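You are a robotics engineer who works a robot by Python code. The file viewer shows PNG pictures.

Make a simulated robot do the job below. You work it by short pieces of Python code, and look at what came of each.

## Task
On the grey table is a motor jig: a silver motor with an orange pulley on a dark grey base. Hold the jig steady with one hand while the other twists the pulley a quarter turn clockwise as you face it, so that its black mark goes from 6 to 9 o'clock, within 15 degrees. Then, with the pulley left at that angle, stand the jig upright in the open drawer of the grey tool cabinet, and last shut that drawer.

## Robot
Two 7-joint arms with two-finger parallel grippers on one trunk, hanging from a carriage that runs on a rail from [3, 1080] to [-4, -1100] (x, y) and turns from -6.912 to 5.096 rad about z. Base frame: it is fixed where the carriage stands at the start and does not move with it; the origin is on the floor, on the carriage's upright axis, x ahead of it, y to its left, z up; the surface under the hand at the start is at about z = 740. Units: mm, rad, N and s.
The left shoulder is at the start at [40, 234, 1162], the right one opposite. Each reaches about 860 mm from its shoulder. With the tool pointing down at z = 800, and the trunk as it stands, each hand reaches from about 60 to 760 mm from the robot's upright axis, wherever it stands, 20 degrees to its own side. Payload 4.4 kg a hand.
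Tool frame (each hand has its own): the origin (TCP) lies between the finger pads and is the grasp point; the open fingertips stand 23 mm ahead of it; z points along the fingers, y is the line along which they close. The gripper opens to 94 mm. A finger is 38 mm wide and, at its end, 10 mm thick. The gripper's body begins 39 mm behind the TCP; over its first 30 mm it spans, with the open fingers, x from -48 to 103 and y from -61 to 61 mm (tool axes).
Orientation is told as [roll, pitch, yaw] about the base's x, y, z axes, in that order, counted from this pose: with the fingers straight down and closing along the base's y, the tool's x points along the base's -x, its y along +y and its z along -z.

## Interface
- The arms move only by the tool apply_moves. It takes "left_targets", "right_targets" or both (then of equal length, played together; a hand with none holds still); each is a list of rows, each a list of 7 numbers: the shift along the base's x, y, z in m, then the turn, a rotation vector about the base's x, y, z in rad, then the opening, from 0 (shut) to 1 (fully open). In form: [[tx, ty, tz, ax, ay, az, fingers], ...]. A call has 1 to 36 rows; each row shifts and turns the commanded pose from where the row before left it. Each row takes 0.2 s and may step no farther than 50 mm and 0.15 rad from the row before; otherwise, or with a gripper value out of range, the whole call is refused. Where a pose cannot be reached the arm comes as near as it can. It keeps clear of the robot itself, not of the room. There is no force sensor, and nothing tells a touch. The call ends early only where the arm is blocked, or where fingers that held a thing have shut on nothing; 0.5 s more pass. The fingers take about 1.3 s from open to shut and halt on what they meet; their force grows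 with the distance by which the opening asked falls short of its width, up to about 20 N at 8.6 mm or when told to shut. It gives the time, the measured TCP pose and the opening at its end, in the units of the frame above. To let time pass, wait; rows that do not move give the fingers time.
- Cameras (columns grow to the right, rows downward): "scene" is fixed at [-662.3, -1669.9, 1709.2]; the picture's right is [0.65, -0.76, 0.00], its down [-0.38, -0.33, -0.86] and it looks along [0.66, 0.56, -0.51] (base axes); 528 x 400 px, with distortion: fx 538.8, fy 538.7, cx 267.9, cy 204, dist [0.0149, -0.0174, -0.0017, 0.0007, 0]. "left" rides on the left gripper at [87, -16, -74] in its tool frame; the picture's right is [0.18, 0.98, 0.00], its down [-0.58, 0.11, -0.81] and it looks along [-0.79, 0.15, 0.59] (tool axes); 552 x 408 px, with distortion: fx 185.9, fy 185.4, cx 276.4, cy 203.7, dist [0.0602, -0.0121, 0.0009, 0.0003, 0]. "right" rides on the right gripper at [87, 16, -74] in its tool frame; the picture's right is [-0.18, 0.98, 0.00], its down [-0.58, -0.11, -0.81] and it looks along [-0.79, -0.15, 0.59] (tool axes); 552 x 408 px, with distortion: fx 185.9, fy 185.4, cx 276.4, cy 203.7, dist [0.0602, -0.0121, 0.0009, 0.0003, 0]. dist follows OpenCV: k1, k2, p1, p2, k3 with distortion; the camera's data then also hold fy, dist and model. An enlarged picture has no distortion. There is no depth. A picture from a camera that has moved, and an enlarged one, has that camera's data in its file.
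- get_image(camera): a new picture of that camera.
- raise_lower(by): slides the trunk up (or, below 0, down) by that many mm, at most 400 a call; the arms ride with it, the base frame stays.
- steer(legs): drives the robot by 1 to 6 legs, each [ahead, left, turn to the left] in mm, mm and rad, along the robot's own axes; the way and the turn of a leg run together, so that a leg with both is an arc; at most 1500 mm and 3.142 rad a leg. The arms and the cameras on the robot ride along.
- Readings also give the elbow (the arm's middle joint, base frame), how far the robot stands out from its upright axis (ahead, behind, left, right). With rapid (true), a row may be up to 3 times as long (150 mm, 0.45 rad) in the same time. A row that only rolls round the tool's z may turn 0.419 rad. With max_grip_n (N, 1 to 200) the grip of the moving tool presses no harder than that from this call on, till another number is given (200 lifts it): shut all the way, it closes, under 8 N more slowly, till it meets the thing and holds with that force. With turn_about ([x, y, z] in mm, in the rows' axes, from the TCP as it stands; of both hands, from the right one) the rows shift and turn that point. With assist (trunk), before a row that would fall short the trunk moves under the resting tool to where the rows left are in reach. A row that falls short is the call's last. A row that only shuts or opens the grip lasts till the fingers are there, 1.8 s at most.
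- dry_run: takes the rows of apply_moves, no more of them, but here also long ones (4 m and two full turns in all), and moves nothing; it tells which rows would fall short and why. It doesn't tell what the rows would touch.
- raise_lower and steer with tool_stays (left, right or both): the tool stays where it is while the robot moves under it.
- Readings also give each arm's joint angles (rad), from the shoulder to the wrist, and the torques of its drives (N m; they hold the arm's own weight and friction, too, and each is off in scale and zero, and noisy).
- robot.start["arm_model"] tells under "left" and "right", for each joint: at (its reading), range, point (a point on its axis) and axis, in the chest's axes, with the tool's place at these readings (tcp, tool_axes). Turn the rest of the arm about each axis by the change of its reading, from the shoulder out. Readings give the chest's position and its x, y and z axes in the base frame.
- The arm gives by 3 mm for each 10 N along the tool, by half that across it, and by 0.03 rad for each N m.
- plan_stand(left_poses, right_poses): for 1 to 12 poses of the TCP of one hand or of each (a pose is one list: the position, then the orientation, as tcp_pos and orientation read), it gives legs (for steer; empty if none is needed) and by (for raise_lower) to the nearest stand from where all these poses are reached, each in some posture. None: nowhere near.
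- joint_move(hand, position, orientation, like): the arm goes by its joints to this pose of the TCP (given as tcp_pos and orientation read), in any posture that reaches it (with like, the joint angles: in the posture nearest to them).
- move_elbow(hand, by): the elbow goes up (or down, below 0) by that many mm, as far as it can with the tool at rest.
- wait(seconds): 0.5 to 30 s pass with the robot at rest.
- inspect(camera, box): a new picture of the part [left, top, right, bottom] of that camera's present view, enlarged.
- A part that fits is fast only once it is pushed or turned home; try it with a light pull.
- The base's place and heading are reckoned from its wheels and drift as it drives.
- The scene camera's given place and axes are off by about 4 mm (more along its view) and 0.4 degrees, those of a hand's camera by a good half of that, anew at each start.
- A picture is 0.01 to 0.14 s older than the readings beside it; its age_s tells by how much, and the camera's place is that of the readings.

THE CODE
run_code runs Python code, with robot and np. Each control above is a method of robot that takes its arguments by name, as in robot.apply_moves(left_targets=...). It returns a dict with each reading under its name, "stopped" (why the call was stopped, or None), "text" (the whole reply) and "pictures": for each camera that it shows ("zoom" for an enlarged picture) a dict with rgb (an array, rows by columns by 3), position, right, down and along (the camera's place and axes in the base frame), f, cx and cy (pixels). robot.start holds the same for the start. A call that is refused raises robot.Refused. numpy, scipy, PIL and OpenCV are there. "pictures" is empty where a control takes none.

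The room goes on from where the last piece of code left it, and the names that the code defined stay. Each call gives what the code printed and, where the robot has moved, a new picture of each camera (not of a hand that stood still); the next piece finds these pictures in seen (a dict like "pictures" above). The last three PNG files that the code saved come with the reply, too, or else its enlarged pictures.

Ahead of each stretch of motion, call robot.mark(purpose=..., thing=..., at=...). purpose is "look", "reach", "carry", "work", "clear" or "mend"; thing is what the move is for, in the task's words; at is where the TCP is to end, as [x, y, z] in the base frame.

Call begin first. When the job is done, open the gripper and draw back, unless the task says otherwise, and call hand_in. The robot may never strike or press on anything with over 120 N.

Request:
begin()

```text
The code runs in /workdir/runs/start0.
time_s: 0.0
left_tcp_pos: [439.5, 306.7, 1001.5]
left_orientation: [-0.001, 0.001, 0.001]
left_gripper_width: 94.0
left_joint angles: [0.881, 0.944, -0.681, 2.096, 1.365, -2.011, 0.93]
left_joint torques: [18.55, 5.53, 5.61, 1.6, 0.14, -0.01, -0.04]
left_elbow: [237.2, 524.2, 1029.8]
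right_tcp_pos: [524.3, -181.1, 1059.4]
right_orientation: [0.0, -0.002, -0.001]
right_gripper_width: 94.1
right_joint angles: [1.29, 0.606, -1.0, 1.775, 1.408, -2.011, 1.068]
right_joint torques: [25.57, -0.04, 4.59, -0.13, 0.08, 0.02, 0.16]
right_elbow: [356.5, -427.1, 1087.3]
trunk travel left (down, up): [-299.0, 471.0]
robot x, y, heading: [1.1, 4.6, 0.005]
stands out: [578.0, 94.0, 610.0, 507.0]
chest position: [-0.1, 0.2, 1161.8]
chest axes: [[1.0, 0.0, 0.0], [0.0, 1.0, 0.0], [0.0, 0.0, 1.0]]
at 0 s; pictures: scene, right, left
```

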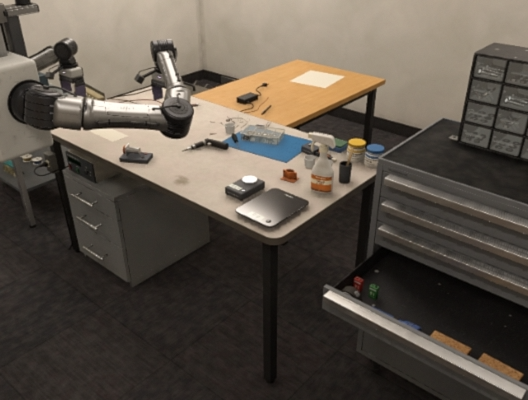

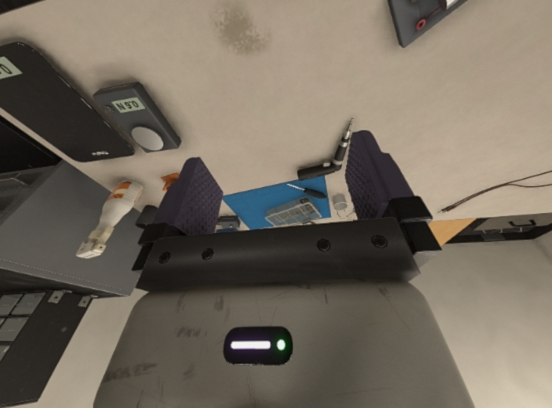

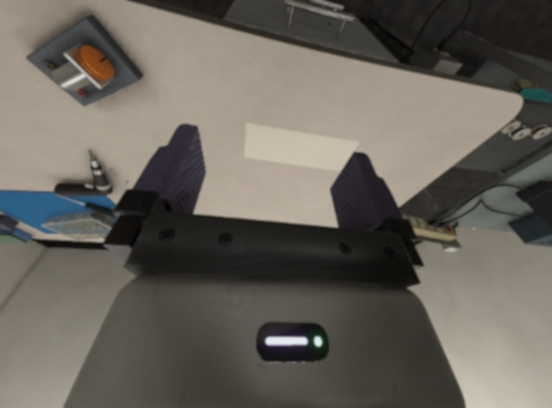

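```python
import cv2, json
from PIL import Image
S=robot.start
print({k:v for k,v in S.items() if k not in ('pictures','text')})
for k,p in S['pictures'].items():
    print(k,{a:b for a,b in p.items() if a!='rgb'})
z1=robot.inspect(camera='scene',box=[100,125,180,185])
z2=robot.inspect(camera='left',box=[15,5,155,115])
z3=robot.inspect(camera='scene',box=[300,200,528,400])
for z in (z1,z2,z3):
    print(z['text']); p=z['pictures']['zoom']; print({a:b for a,b in p.items() if a!='rgb'}, p['rgb'].shape)
```

```text
{'stopped': None, 'time_s': 0.0, 'left_tcp_pos': [439.5, 306.7, 1001.5], 'left_orientation': [-0.001, 0.001, 0.001], 'left_gripper_width': 94.0, 'left_joint angles': [0.881, 0.944, -0.681, 2.096, 1.365, -2.011, 0.93], 'left_joint torques': [18.55, 5.53, 5.61, 1.6, 0.14, -0.01, -0.04], 'left_elbow': [237.2, 524.2, 1029.8], 'right_tcp_pos': [524.3, -181.1, 1059.4], 'right_orientation': [0.0, -0.002, -0.001], 'right_gripper_width': 94.1, 'right_joint angles': [1.29, 0.606, -1.0, 1.775, 1.408, -2.011, 1.068], 'right_joint torques': [25.57, -0.04, 4.59, -0.13, 0.08, 0.02, 0.16], 'right_elbow': [356.5, -427.1, 1087.3], 'trunk travel left (down, up)': [-299.0, 471.0], 'robot x, y, heading': [1.1, 4.6, 0.005], 'stands out': [578.0, 94.0, 610.0, 507.0], 'chest position': [-0.1, 0.2, 1161.8], 'chest axes': [[1.0, 0.0, 0.0], [0.0, 1.0, 0.0], [0.0, 0.0, 1.0]], 'arm_model': {'left': {'at': [0.88052, 0.94387, -0.68068, 2.09614, 1.36467, -2.00992, 0.92974], 'range': [[-1.15192, 2.96706], [-0.40143, 2.56563], [-2.56563, 2.56563], [0.03491, 2.51327], [-2.86234, 2.86234], [-2.00713, 2.00713], [-3.00197, 3.00197]], 'point': [[40.0, 161.4, 0.0], [40.0, 234.3, 0.0], [90.8, 325.3, -41.9], [237.2, 526.1, -131.3], [319.7, 466.6, -92.8], [439.5, 306.0, 1.3], [439.5, 306.0, -53.7]], 'axis':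 [[0.0, -1.0, 0.0], [0.6367, 0.0, 0.7711], [-0.4524, -0.8098, 0.3735], [0.0846, -0.4559, -0.886], [-0.5413, 0.7256, -0.425], [-0.8016, -0.5979, 0.0001], [0.0001, 0.0, 1.0]], 'slides': [False, False, False, False, False, False, False], 'tcp': [439.5, 306.0, -160.7], 'tool_axes': [[-1.0, 0.0001, 0.0001], [0.0001, 1.0, 0.0], [-0.0001, 0.0, -1.0]]}, 'right': {'at': [1.2891, 0.60528, -0.9992, 1.77587, 1.409, -2.0101, 1.06744], 'range': [[-1.15192, 2.96706], [-0.40143, 2.56563], [-2.56563, 2.56563], [0.03491, 2.51327], [-2.86234, 2.86234], [-2.00713, 2.00713], [-3.00197, 3.00197]], 'point': [[40.0, -161.4, 0.0], [40.0, -234.4, 0.0], [128.8, -298.3, -25.7], [354.9, -425.8, -73.5], [428.4, -356.2, -33.8], [525.0, -180.7, 60.3], [525.1, -180.7, 5.3]], 'axis': [[0.0, -1.0, 0.0], [-0.278, 0.0, -0.9606], [0.79, -0.5689, -0.2286], [-0.0618, -0.4448, 0.8935], [0.4364, 0.793, 0.425], [0.8759, -0.4824, 0.0007], [0.0005, -0.0006, -1.0]], 'slides': [False, False, False, False, False, False, False], 'tcp': [525.1, -180.8, -101.7], 'tool_axes': [[-1.0, 0.0, -0.0005], [0.0, 1.0, -0.0006], [0.0005, -0.0006, -1.0]]}}}
scene {'position': array([ -662.3, -1669.9,  1709.2]), 'right': array([ 0.6503, -0.7597,  0.    ]), 'down': array([-0.3841, -0.3288, -0.8628]), 'along': array([ 0.6555,  0.561 , -0.5056]), 'f': 538.8, 'cx': 267.9, 'cy': 204.0, 'fy': 538.7, 'dist': array([ 0.0149, -0.0174, -0.0017,  0.0007,  0.    ]), 'model': 'radial', 'age_s': 0.087}
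right {'position': array([ 439.2, -165.3, 1136.2]), 'right': array([ 1.841e-01,  9.829e-01, -5.000e-04]), 'down': array([ 0.5808, -0.1084,  0.8068]), 'along': array([ 0.7929, -0.1488, -0.5908]), 'f': 185.9, 'cx': 276.4, 'cy': 203.7, 'fy': 185.4, 'dist': array([ 0.0602, -0.0121,  0.0009,  0.0003,  0.    ]), 'model': 'radial', 'age_s': 0.097}
left {'position': array([ 353.4,  288.1, 1075.1]), 'right': array([-1.843e-01,  9.829e-01,  6.000e-04]), 'down': array([0.5817, 0.1086, 0.8061]), 'along': array([ 0.7923,  0.1489, -0.5918]), 'f': 185.9, 'cx': 276.4, 'cy': 203.7, 'fy': 185.4, 'dist': array([ 0.0602, -0.0121,  0.0009,  0.0003,  0.    ]), 'model': 'radial', 'age_s': 0.108}
6.61 times; it has an f, cx and cy of its own
{'position': array([ -662.3, -1669.9,  1709.2]), 'right': array([ 0.6503, -0.7597,  0.    ]), 'down': array([-0.3841, -0.3288, -0.8628]), 'along': array([ 0.6555,  0.561 , -0.5056]), 'f': 3558.9, 'cx': 1108.1, 'cy': 522.4, 'age_s': 0.087} (399, 528, 3)
3.91 times; it has an f, cx and cy of its own
{'position': array([ 353.4,  288.1, 1075.1]), 'right': array([-1.843e-01,  9.829e-01,  6.000e-04]), 'down': array([0.5817, 0.1086, 0.8061]), 'along': array([ 0.7923,  0.1489, -0.5918]), 'f': 727.3, 'cx': 978.7, 'cy': 737.1, 'age_s': 0.108} (411, 552, 3)
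2.00 times; it has an f, cx and cy of its own
{'position': array([ -662.3, -1669.9,  1709.2]), 'right': array([ 0.6503, -0.7597,  0.    ]), 'down': array([-0.3841, -0.3288, -0.8628]), 'along': array([ 0.6555,  0.561 , -0.5056]), 'f': 1075.0, 'cx': -10.3, 'cy': 8.0, 'age_s': 0.087} (399, 528, 3)
at 0 s; pictures: 002_zoom.png, 003_zoom.png, 004_zoom.png
```

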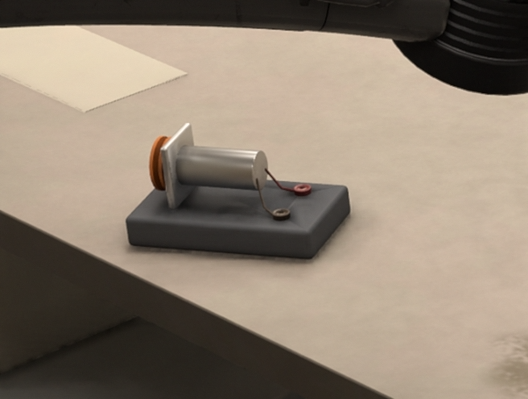

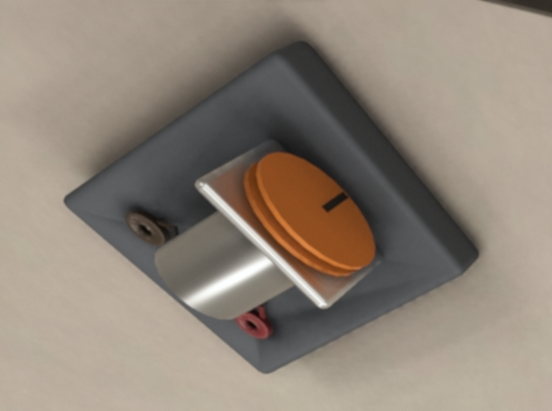

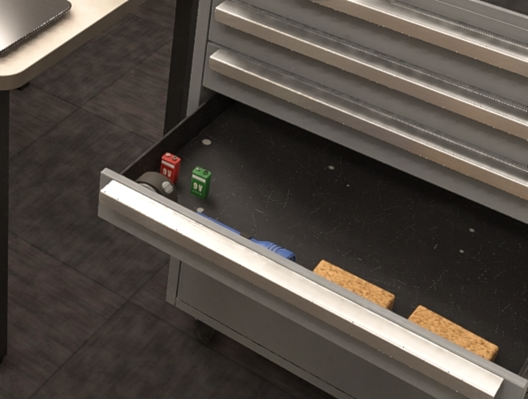

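```python
def ray(p,u,v):
    if 'dist' in p and p.get('dist') is not None:
        K=np.array([[p['f'],0,p['cx']],[0,p.get('fy',p['f']),p['cy']],[0,0,1.]])
        x,y=cv2.undistortPoints(np.array([[[u,v]]],float),K,np.array(p['dist'],float))[0,0]
    else:
        x=(u-p['cx'])/p['f']; y=(v-p['cy'])/p.get('fy',p['f'])
    d=x*np.array(p['right'])+y*np.array(p['down'])+np.array(p['along'])
    return np.array(p['position'],float), d/np.linalg.norm(d)
def onz(p,u,v,z):
    o,d=ray(p,u,v); return o+d*(z-o[2])/d[2]
def tri(*obs):
    A=np.zeros((3,3)); b=np.zeros(3); rs=[]
    for p,u,v in obs:
        o,d=ray(p,u,v); M=np.eye(3)-np.outer(d,d); A+=M; b+=M@o; rs.append((o,M))
    X=np.linalg.solve(A,b)
    return X.round(1), [round(float(np.linalg.norm(M@(X-o))),1) for o,M in rs]
def proj(p,X):
    X=np.atleast_2d(np.array(X,float))-np.array(p['position'])
    c=np.stack([X@np.array(p['right']),X@np.array(p['down']),X@np.array(p['along'])],1)
    if 'dist' in p and p.get('dist') is not None:
        K=np.array([[p['f'],0,p['cx']],[0,p.get('fy',p['f']),p['cy']],[0,0,1.]])
        return cv2.projectPoints(c,np.zeros(3),np.zeros(3),K,np.array(p['dist'],float))[0][:,0]
    return np.stack([p['f']*c[:,0]/c[:,2]+p['cx'],p.get('fy',p['f'])*c[:,1]/c[:,2]+p['cy']],1)
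def zoom(cam,box):
    return robot.inspect(camera=cam,box=box)['pictures']['zoom']
def show(p,name,scale=2,pts=None,grid=50):
    im=cv2.resize(np.ascontiguousarray(p['rgb']),None,fx=scale,fy=scale,interpolation=cv2.INTER_CUBIC)
    h,w=p['rgb'].shape[:2]
    if grid:
        for x in range(0,w,grid):
            X=int((x+.5)*scale); cv2.line(im,(X,0),(X,8),(255,255,0),1); cv2.putText(im,str(x),(X+2,20),0,0.4,(255,255,0),1)
            for y in range(0,h,grid):
                Y=int((y+.5)*scale); cv2.drawMarker(im,(X,Y),(255,255,0),cv2.MARKER_CROSS,5,1)
        for y in range(0,h,grid):
            Y=int((y+.5)*scale); cv2.putText(im,str(y),(2,Y-2),0,0.4,(255,255,0),1)
    if pts is not None:
        for q in proj(p,pts):
            if np.all(np.isfinite(q)) and abs(q).max()<5000: cv2.circle(im,(int((q[0]+.5)*scale),int((q[1]+.5)*scale)),2,(0,255,0),-1)
    Image.fromarray(im).save(name)
zs=z1['pictures']['zoom']; zl=z2['pictures']['zoom']; zd=z3['pictures']['zoom']
zr=zoom('right',[375,0,485,80])
show(zs,'a.png'); show(zl,'b.png'); show(zr,'c.png')
```

```text
at 0 s; pictures: a.png, b.png, c.png
```

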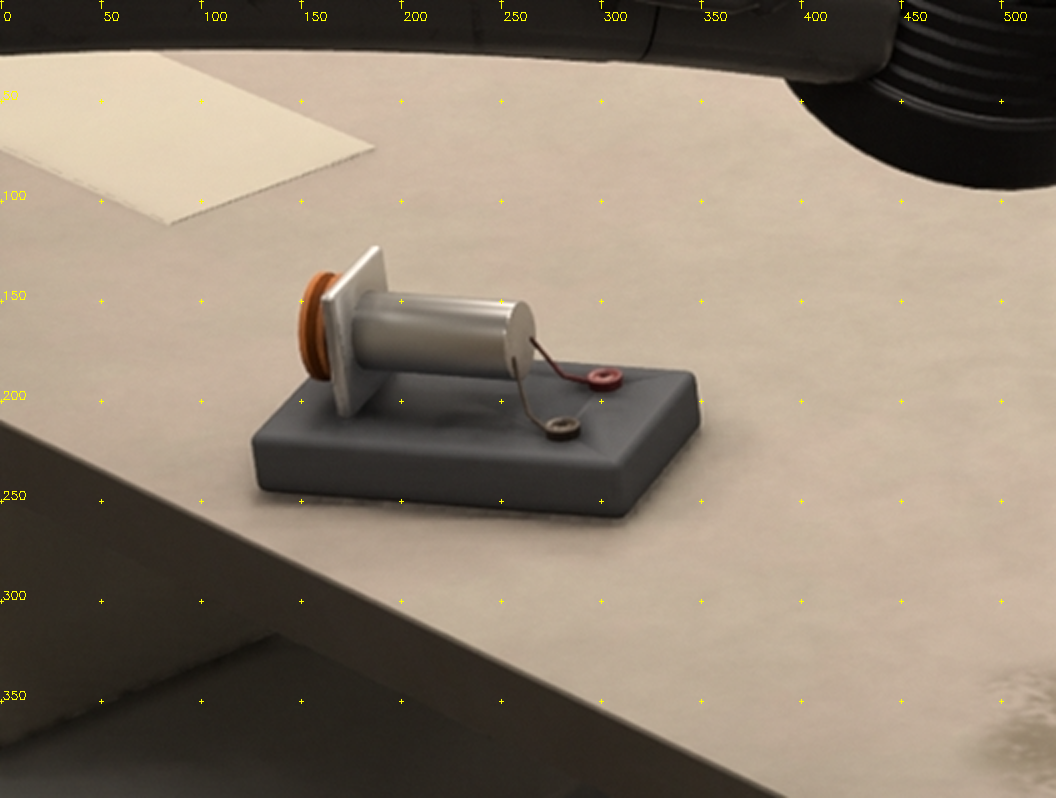

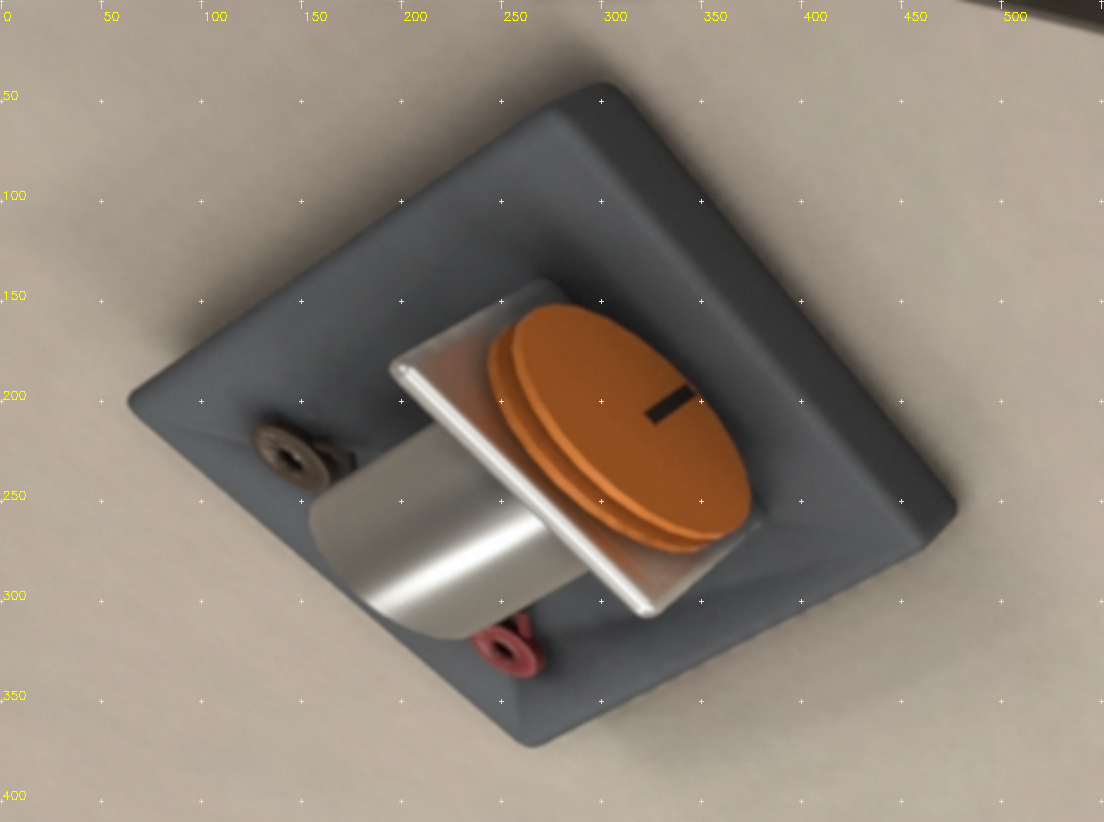

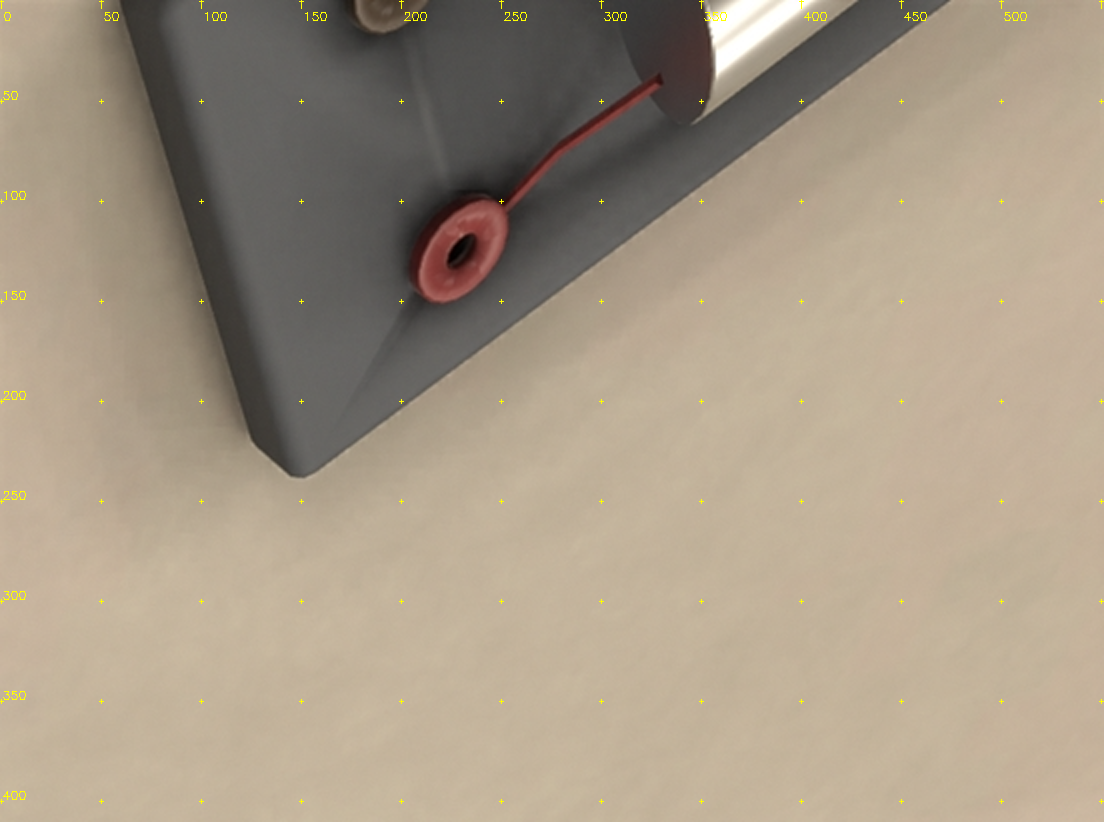

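```python
np.set_printoptions(precision=3,suppress=True)
print('red',tri((zs,302,188),(zl,251.5,325),(zr,230,124.5)), tri((zl,251.5,325),(zr,230,124.5)))
print('brown',tri((zs,281,212.5),(zl,144.5,228.5)))
print('plate b',tri((zs,163.5,147),(zl,198,184)))
print('plate r',tri((zs,187.5,124),(zl,324,306)))
print('base pb',tri((zs,126,218),(zl,276,53)))
print('base bb',tri((zs,311,231),(zl,63,200)))
print('base br',tri((zs,347,186),(zl,265,374),(zr,149,239)),tri((zl,265,374),(zr,149,239)))
print('base pb bottom',tri((zs,129,245),(zl,303,40)))
for z in (755,758,761):
    print(z,[onz(zl,u,v,z).round(1) for u,v in [(276,53),(63,200),(265,374),(462,272)]])
sc=S['pictures']['scene']
print('table', [onz(sc,u,v,740).round(0) for u,v in [(52,135),(268,241),(378,175),(150,185)]])
za=zoom('scene',[0,30,264,230]); zb=zoom('scene',[264,30,528,230]); 
show(za,'a.png'); show(zb,'b.png'); show(zd,'c.png')
```

```text
red (array([546.4,  23.1, 766.2]), [2.5, 2.1, 3.5]) (array([548.1,  21.8, 763.3]), [2.1, 2.1])
brown (array([513.5,   6.4, 767. ]), [0.9, 0.9])
plate b (array([476.7,  66.6, 805.8]), [1.0, 1.0])
plate r (array([509. ,  85.6, 804.9]), [0.7, 0.7])
base pb (array([451.6,  79.4, 763.4]), [0.6, 0.6])
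base bb (array([512.5, -21.5, 762.3]), [2.3, 2.3])
base br (array([571.8,  11.9, 761.5]), [2.6, 2.7, 3.6]) (array([573.7,  10.5, 758. ]), [2.3, 2.3])
base pb bottom (array([451.1,  78.7, 745.8]), [0.2, 0.2])
755 [array([453.7,  74.1, 755. ]), array([513.7, -26.9, 755. ]), array([573.1,   8.2, 755. ]), array([512.7, 109.3, 755. ])]
758 [array([452.8,  76.1, 758. ]), array([512.2, -23.9, 758. ]), array([571. ,  10.8, 758. ]), array([511.2, 110.9, 758. ])]
761 [array([451.8,  78.1, 761. ]), array([510.7, -21. , 761. ]), array([569. ,  13.5, 761. ]), array([509.7, 112.6, 761. ])]
table [array([426., 552., 740.]), array([ 417., -746.,  740.]), array([1045., -776.,  740.]), array([ 412., -163.,  740.])]
at 0 s; pictures: a.png, b.png, c.png
```

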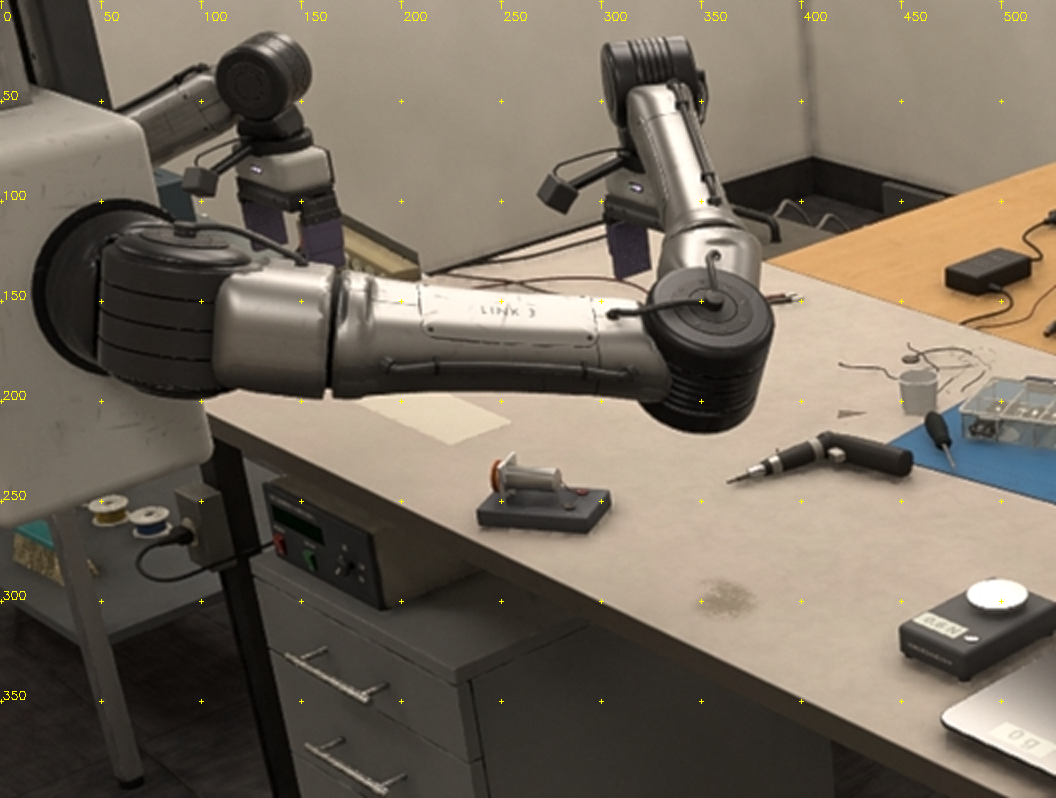

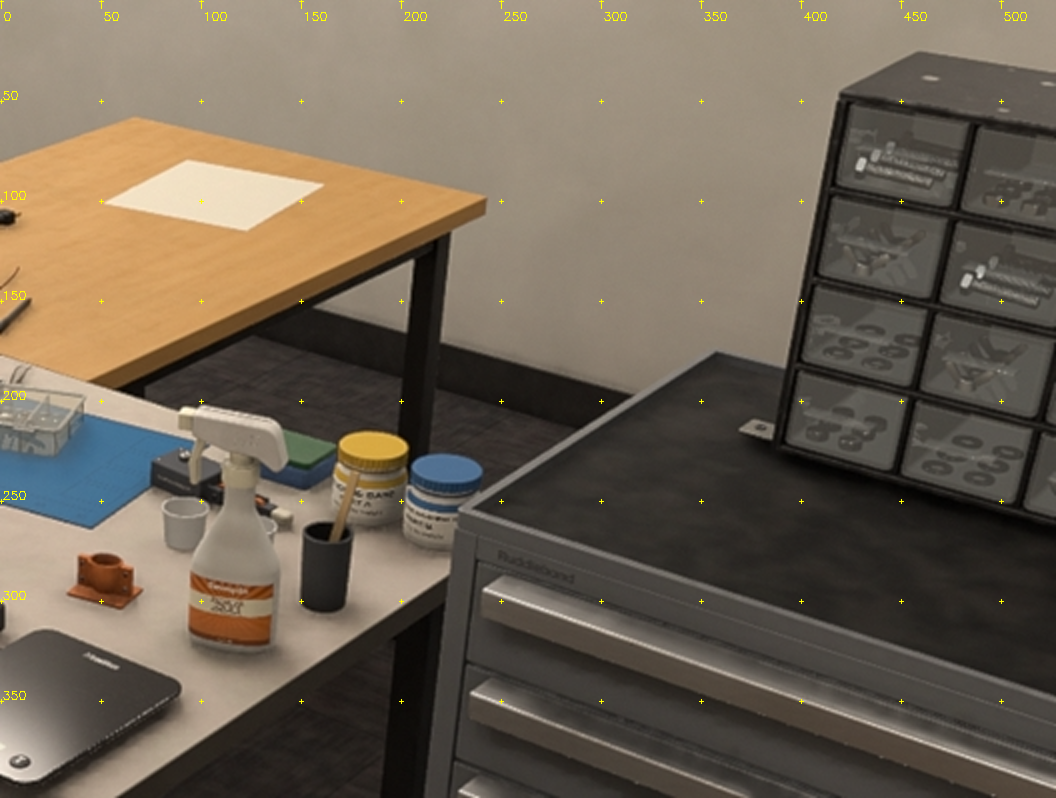

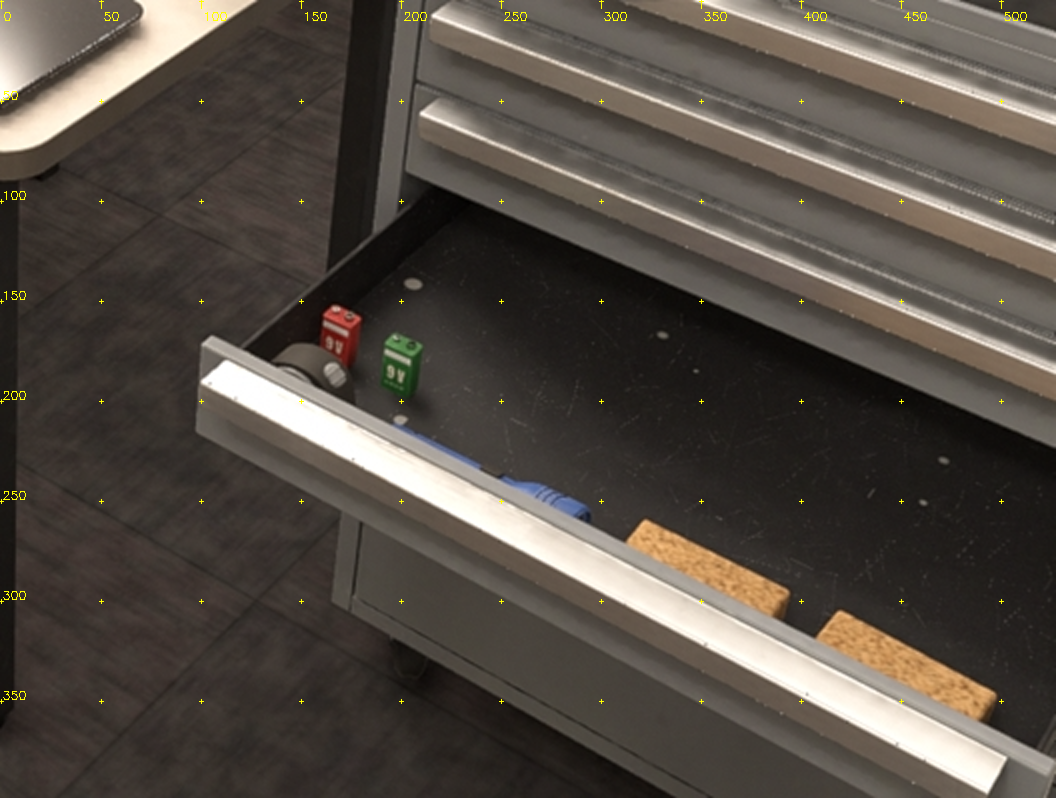

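```python
zf=zoom('scene',[35,85,105,140]); zg=zoom('scene',[125,70,195,125])
zh=zoom('left',[100,110,260,230])
show(zf,'a.png'); show(zg,'b.png'); show(zh,'c.png')
```

```text
at 0 s; pictures: a.png, b.png, c.png
```

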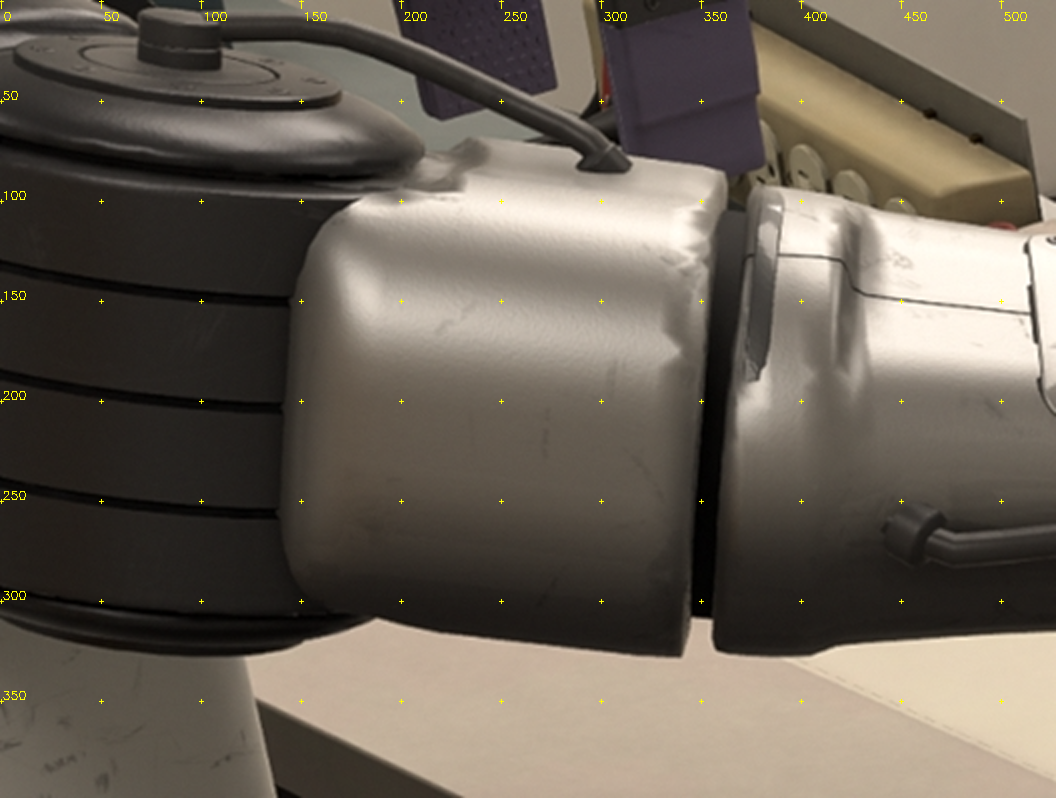

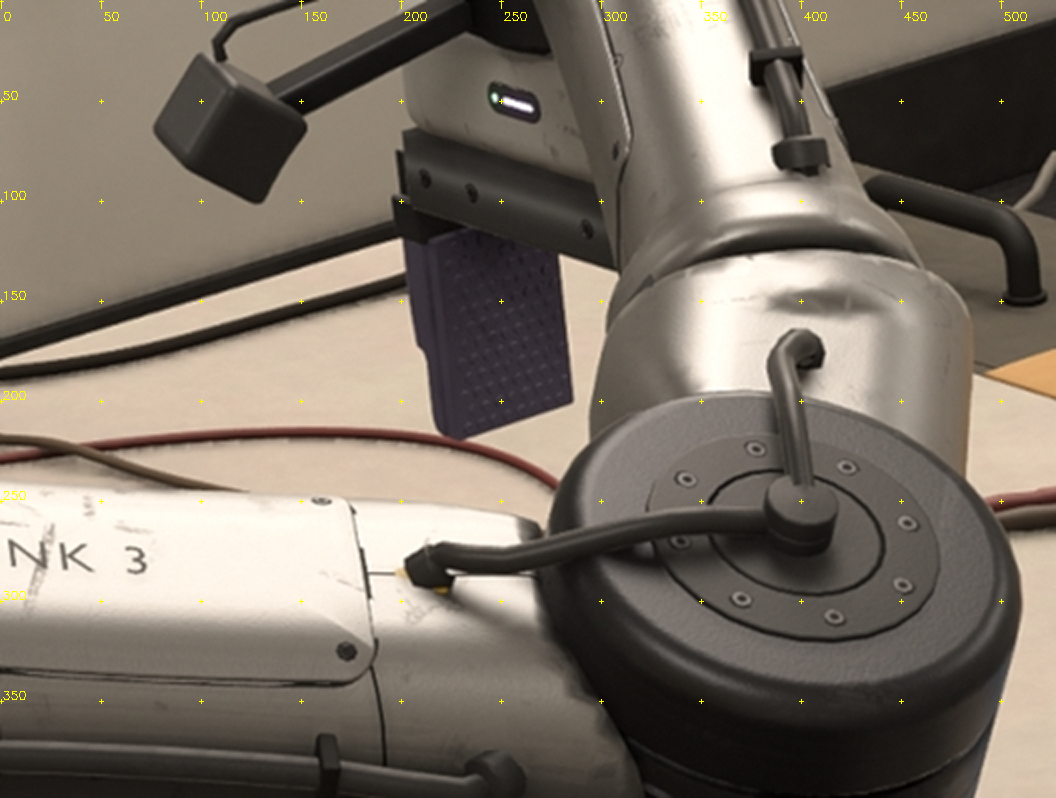

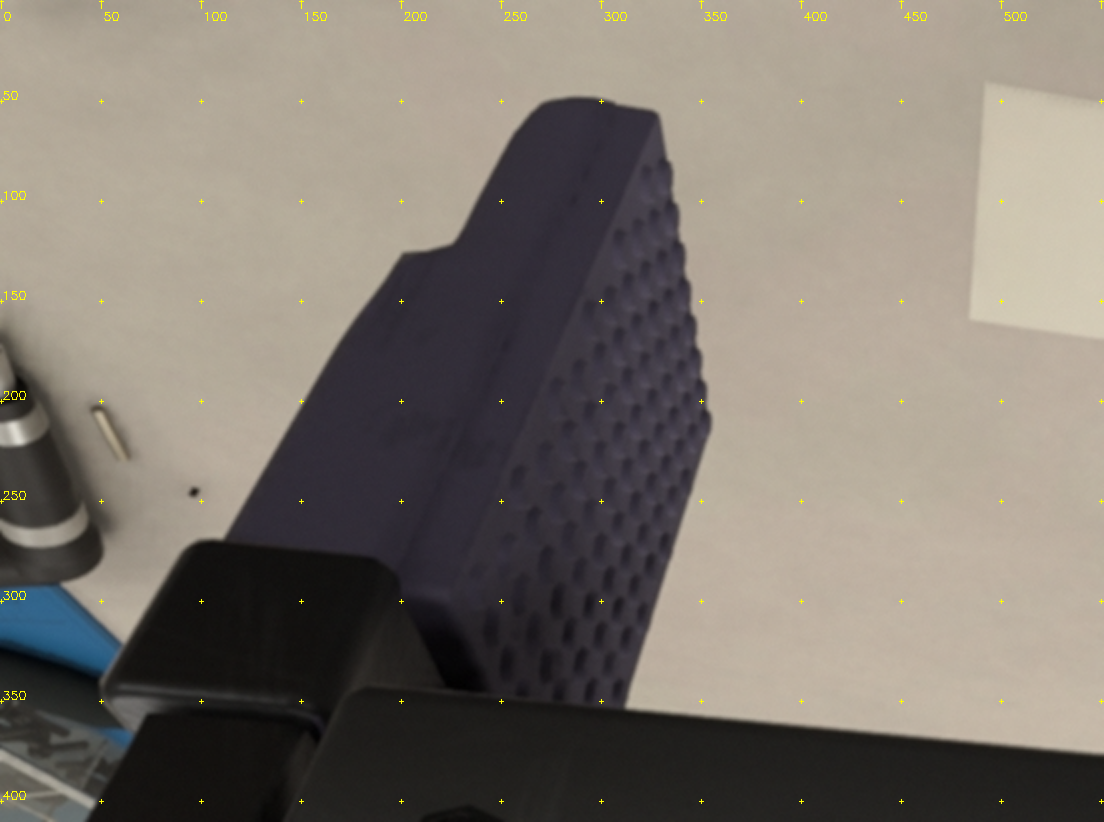

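```python
from scipy.optimize import least_squares
from scipy.spatial.transform import Rotation as Rot
zs2=zoom('scene',[115,138,160,172]); zl2=zoom('left',[55,35,125,90])
show(zs2,'a.png'); show(zl2,'b.png')
```

```text
at 0 s; pictures: a.png, b.png
```

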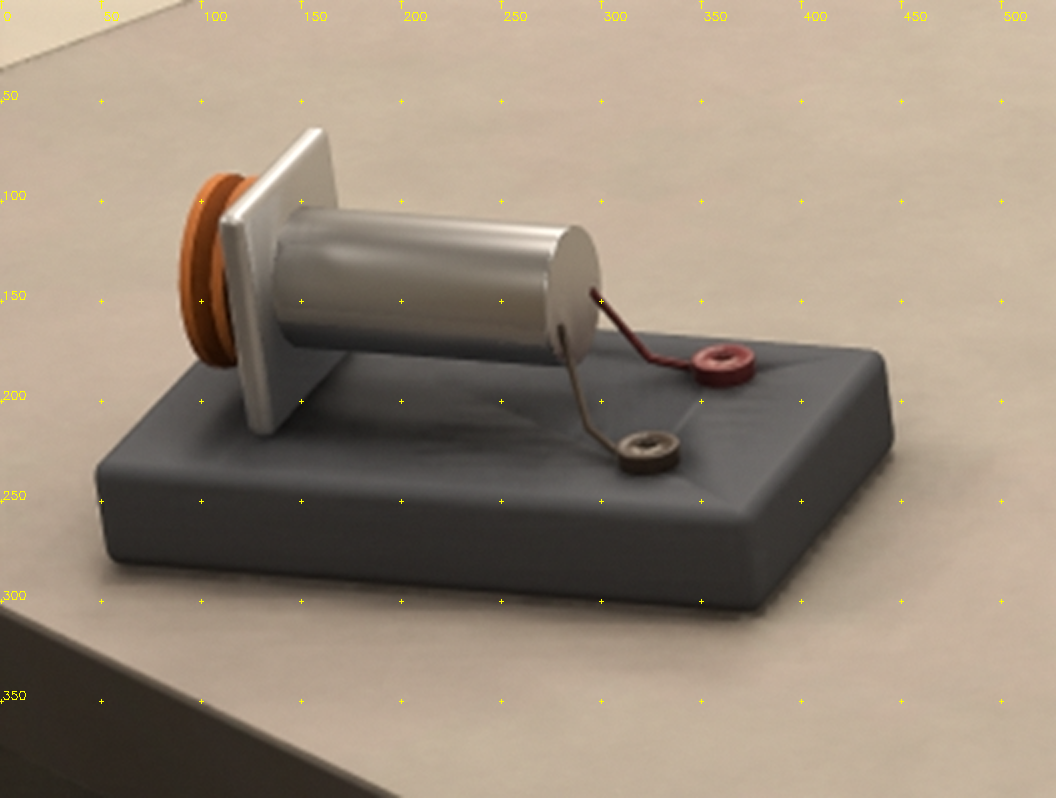

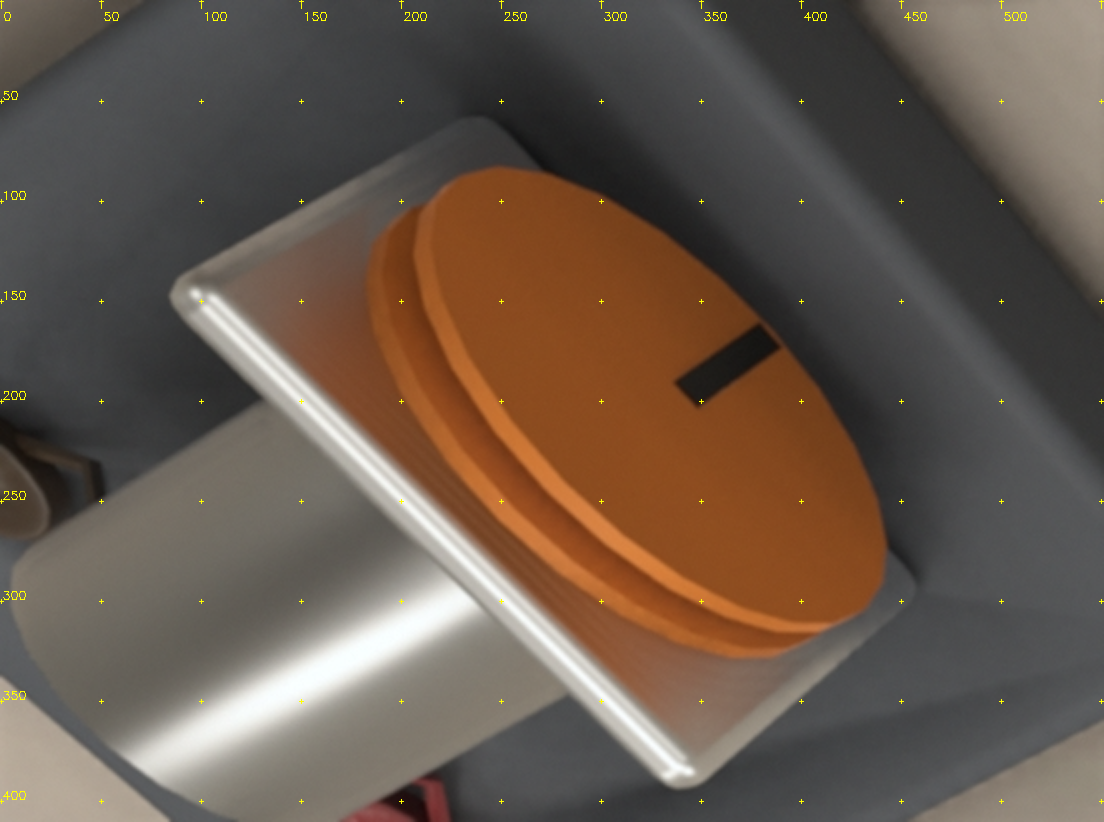

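```python
names='x0 y0 zt yaw L W H ap tp wp hp h af r ab rm am du dv'.split()
p0=np.array([511,45,761,2.107,117,69,18,38,4,38,45,25,48,17,42,12,-15,0,0.])
def J(q,a,b,c):
    d=dict(zip(names,q)); A=np.array([np.cos(d['yaw']),np.sin(d['yaw']),0]); B=np.array([A[1],-A[0],0])
    a,b,c=np.broadcast_arrays(a,b,c)
    return np.array([d['x0'],d['y0'],d['zt']])+a[...,None]*A+b[...,None]*B+c[...,None]*np.array([0,0,1.])
th=np.linspace(0,2*np.pi,1441)
def dcurve(C,pts):
    out=[]
    for q in pts:
        i=np.argmin(np.linalg.norm(C[:-1]-q,axis=1)); t=C[i+1]-C[i]; t/=np.linalg.norm(t); e=q-C[i]; out.append(t[0]*e[1]-t[1]*e[0])
    return np.array(out)
def res(q):
    d=dict(zip(names,q)); o=np.array([d['du'],d['dv']]); R=[]
    ks=0.36; kl=0.4; kl2=0.19
    L,W,H=d['L']/2,d['W']/2,d['H']
    for P,uv in [((L,-W,0),(46,233)),((-L,-W,0),(374,259)),((-L,W,0),(442,175)),((L,-W,-H),(53,281)),((-L,-W,-H),(380,305)),((-L,W,-H),(448,221)),
                 ((d['ap'],-d['wp']/2,d['hp']),(109,109)),((d['ap']-d['tp'],d['wp']/2,d['hp']),(164,63)),((d['ap'],-d['wp']/2,0),(125,217)),((d['ap']-d['tp'],-d['wp']/2,0),(136,218))]:
        R+=list((proj(zs2,J(q,*P))[0]+o-uv)*ks)
    for P,uv in [((L,-W,0),(277,50)),((-L,-W,0),(60,200)),((-L,W,0),(265,376)),((L,W,0),(464,272)),((L,-W,-H),(304,37)),((L,W,-H),(481,254))]:
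        R+=list((proj(zl,J(q,*P))[0]-uv)*kl)
    for P,uv in [((d['ap'],-d['wp']/2,0),(241,55)),((d['ap'],d['wp']/2,0),(461,294)),((d['ap']-d['tp'],-d['wp']/2,d['hp']),(81,147)),((d['ap']-d['tp'],d['wp']/2,d['hp']),(337,398)),((d['ap'],d['wp']/2,d['hp']),(351,389))]:
        R+=list((proj(zl2,J(q,*P))[0]-uv)*kl2)
    circ=lambda a,r: J(q,a,r*np.cos(th),d['h']+r*np.sin(th))
    R+=list(kl2*dcurve(proj(zl2,circ(d['af'],d['r'])),np.array([(215,123),(221,96),(248,83),(297,94),(340,124),(385,167),(425,220),(443,268),(434,303),(405,311),(350,292),(300,252),(255,205),(226,160)])))
    R+=list(kl2*dcurve(proj(zl2,circ(d['ab'],d['r'])),np.array([(183,145),(194,188),(223,232),(271,281),(320,313),(365,328)])))
    R+=list(ks*dcurve(proj(zs2,circ(d['af'],d['r']))+o,np.array([(89,140),(93,110),(101,92),(110,86),(93,168),(104,182)])))
    R+=list(ks*dcurve(proj(zs2,circ(d['am'],d['rm']))+o,np.array([(286,112),(299.5,138),(273,145),(283,181),(276,122),(296,165)])))
    R+=list(kl*dcurve(proj(zl,circ(d['am'],d['rm'])),np.array([(154,258),(163,283),(185,305),(218,319)])))
    R+=[d['du']*0.02,d['dv']*0.02,(d['zt']-d['H']-741)*0.3]
    return np.array(R)
sol=least_squares(res,p0,diff_step=1e-4); Q=sol.x; D=dict(zip(names,Q.round(2))); print(D); print(np.abs(sol.fun).max(), sol.fun.std())
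```

```text
{'x0': np.float64(512.17), 'y0': np.float64(43.04), 'zt': np.float64(758.3), 'yaw': np.float64(2.11), 'L': np.float64(118.78), 'W': np.float64(68.94), 'H': np.float64(18.07), 'ap': np.float64(35.88), 'tp': np.float64(3.34), 'wp': np.float64(39.46), 'hp': np.float64(42.0), 'h': np.float64(23.03), 'af': np.float64(47.27), 'r': np.float64(16.83), 'ab': np.float64(38.76), 'rm': np.float64(12.4), 'am': np.float64(-17.78), 'du': np.float64(-10.28), 'dv': np.float64(-15.93)}
0.946752233379019 0.3649260941196564
at 0 s; pictures: none, as the robot has not moved
```

```python
zc=zoom('right',[0,90,200,330]); zc2=zoom('scene',[300,100,528,300]); zc3=zoom('scene',[310,230,430,330])
show(zc,'a.png'); show(zc2,'b.png'); show(zc3,'c.png')
```

```text
at 0 s; pictures: a.png, b.png, c.png
```

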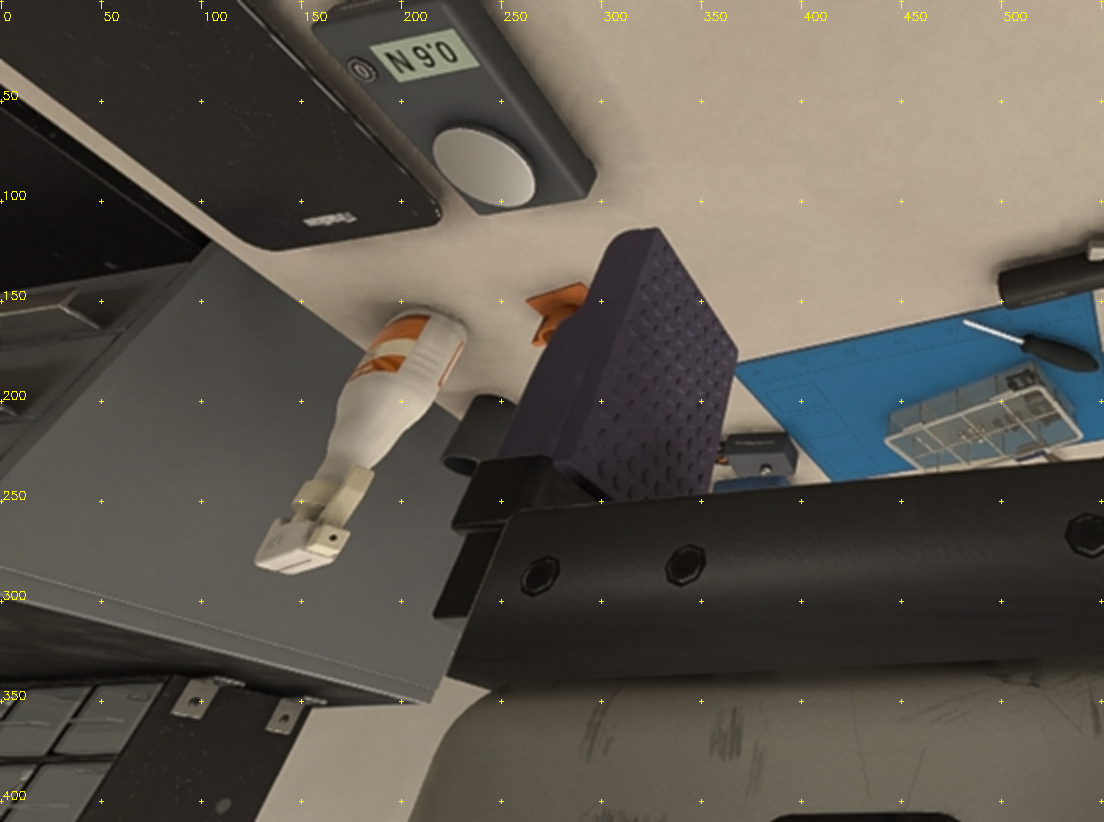

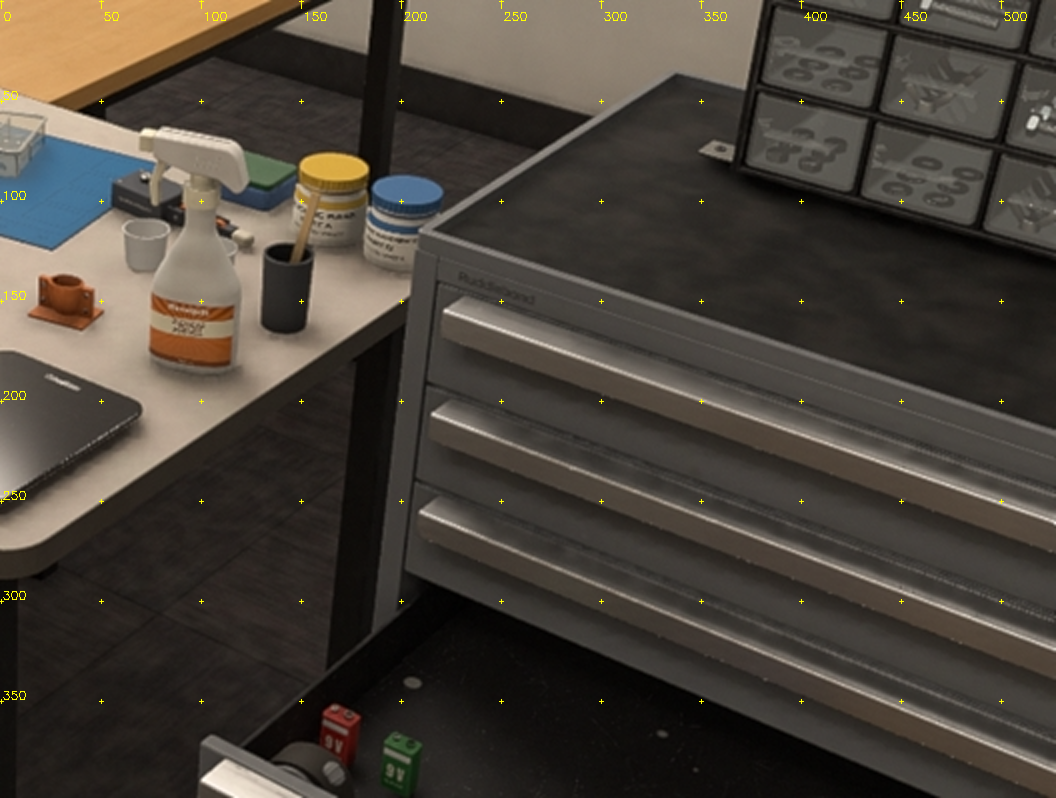

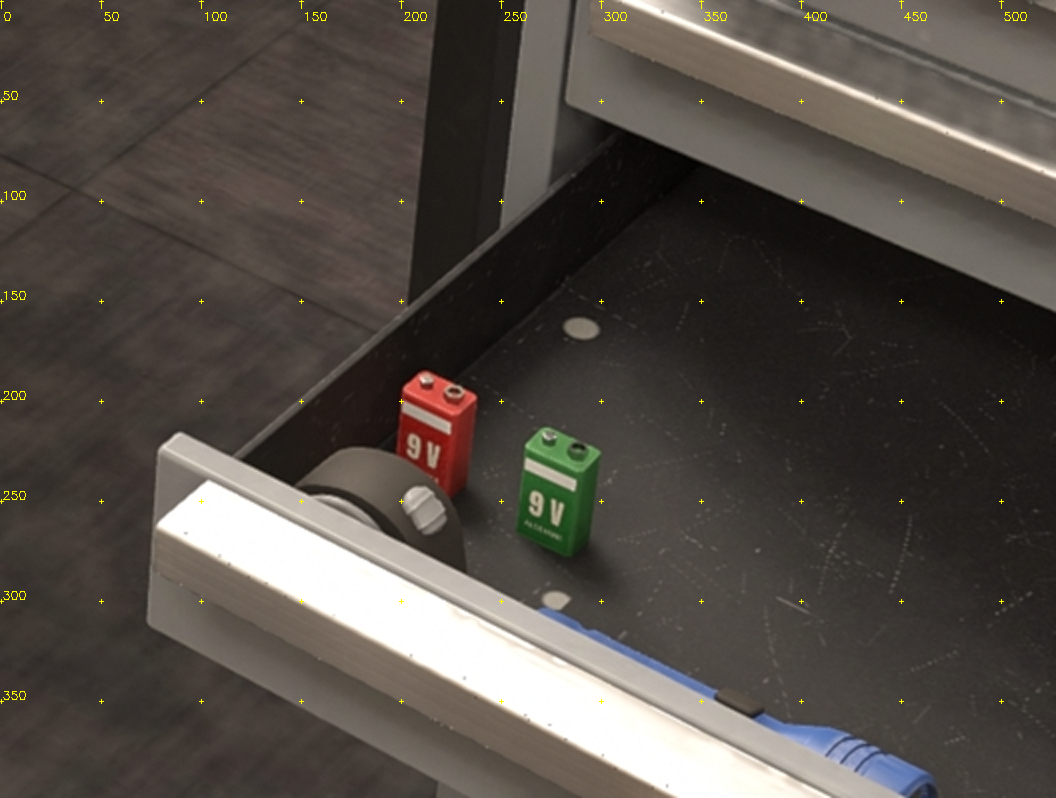

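```python
cb,e=tri((zc,215,351),(zc2,338,36)); print('back top corner',cb,e)
print('screw',tri((zc,95.5,350.5),(zc2,360,74.5)))
print('handle3 end bottom', tri((zc,36,145),(zc2,208,266)), 'top', tri((zc,29,152),(zc2,209,256)))
zt=cb[2]
c1=onz(zc2,209.5,115,zt); c2=onz(zc2,528,219,zt); print(c1,c2,(cb-c1)/np.linalg.norm(cb-c1),(c2-c1)/np.linalg.norm(c2-c1))
def onplane(p,u,v,P0,n):
    o,d=ray(p,u,v); return o+d*((np.array(P0)-o)@n)/(d@n)
Wd=(c2-c1)/np.linalg.norm(c2-c1); N=np.array([-Wd[1],Wd[0],0]); print('N',N)
for nm,(u,v) in dict(d1top=(220,141),d2top=(214,192),d3top=(208,240),d3bot=(202,285),d3bot_r=(505,399)).items(): print(nm,onplane(zc2,u,v,c1,N))
e3=onplane(zc2,202,285,c1,N)
for nm,(u,v) in dict(ftop=(79,224),ftop_back=(89,215),fbot=(73,311)).items(): print(nm,onplane(zc3,u,v,e3,Wd))
ft=onplane(zc3,79,224,e3,Wd)
print('front right top',onz(zd,522,389,ft[2]))
h0=onplane(zc3,104,240,ft,N); print('handle root',h0, 'handle tip top',onplane(zc3,78,263,h0,Wd),'tip bottom',onplane(zc3,77,285,h0,Wd))
print('handle root right',onplane(zd,503,379,ft,N))
print('cabinet bottom',onplane(zd,166,300,c1,N))
for z in (570,580,590):
    print(z,'green',onz(zc3,283,328,z),'red',onz(zc3,224,250,z),'cork',onz(zd,322,260,z+30),onz(zd,395,296,z+30),onz(zd,419,305,z+30),onz(zd,498,345,z+30),'torch',onz(zd,290,250,z+20),onz(zd,200,212,z+20),'wall',onz(zc3,280,145,z))
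```

```text
back top corner [1197.  -933.8  969.7] [1.1, 1.1]
screw (array([ 1023.3, -1052.2,   990. ]), [6.0, 6.0])
handle3 end bottom (array([ 704.8, -977.5,  725.2]), [1.1, 1.1]) top (array([ 705.4, -976.3,  743. ]), [0.1, 0.1])
[ 745.39  -926.731  969.7  ] [  740.538 -1415.669   969.7  ] [ 1.    -0.016  0.   ] [-0.01 -1.    0.  ]
N [ 1.   -0.01  0.  ]
d1top [ 745.153 -950.6    931.325]
d2top [ 745.15  -950.939  837.766]
d3top [ 745.153 -950.622  744.634]
d3bot [ 745.163 -949.597  652.358]
d3bot_r [  740.156 -1454.13    680.362]
ftop [ 448.393 -946.652  643.437]
ftop_back [ 461.551 -946.783  644.357]
fbot [ 448.087 -946.649  555.153]
front right top [  442.842 -1580.199   643.437]
handle root [ 448.155 -970.632  640.496] handle tip top [ 414.291 -970.296  639.056] tip bottom [ 414.943 -970.303  616.88 ]
handle root right [  442.331 -1557.538   644.443]
cabinet bottom [ 745.386 -927.133  125.732]
570 green [  524.302 -1092.046   570.   ] red [  574.793 -1006.431   570.   ] cork [  538.759 -1279.584   600.   ] [  538.775 -1389.137   600.   ] [  543.965 -1421.254   600.   ] [  541.941 -1528.819   600.   ] torch [  538.242 -1230.491   590.   ] [  524.614 -1084.683   590.   ] wall [ 728.104 -967.262  570.   ]
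580 green [  513.886 -1097.118   580.   ] red [  563.933 -1012.255   580.   ] cork [  527.931 -1283.103   610.   ] [  527.947 -1391.668   610.   ] [  533.09  -1423.496   610.   ] [  531.084 -1530.091   610.   ] torch [  527.516 -1234.417   600.   ] [  514.009 -1089.912   600.   ] wall [ 715.899 -973.43   580.   ]
590 green [  503.469 -1102.191   590.   ] red [  553.074 -1018.079   590.   ] cork [  517.103 -1286.621   620.   ] [  517.118 -1394.2     620.   ] [  522.214 -1425.738   620.   ] [  520.227 -1531.363   620.   ] torch [  516.789 -1238.343   610.   ] [  503.404 -1095.141   610.   ] wall [ 703.694 -979.597  590.   ]
at 0 s; pictures: none, as the robot has not moved
```

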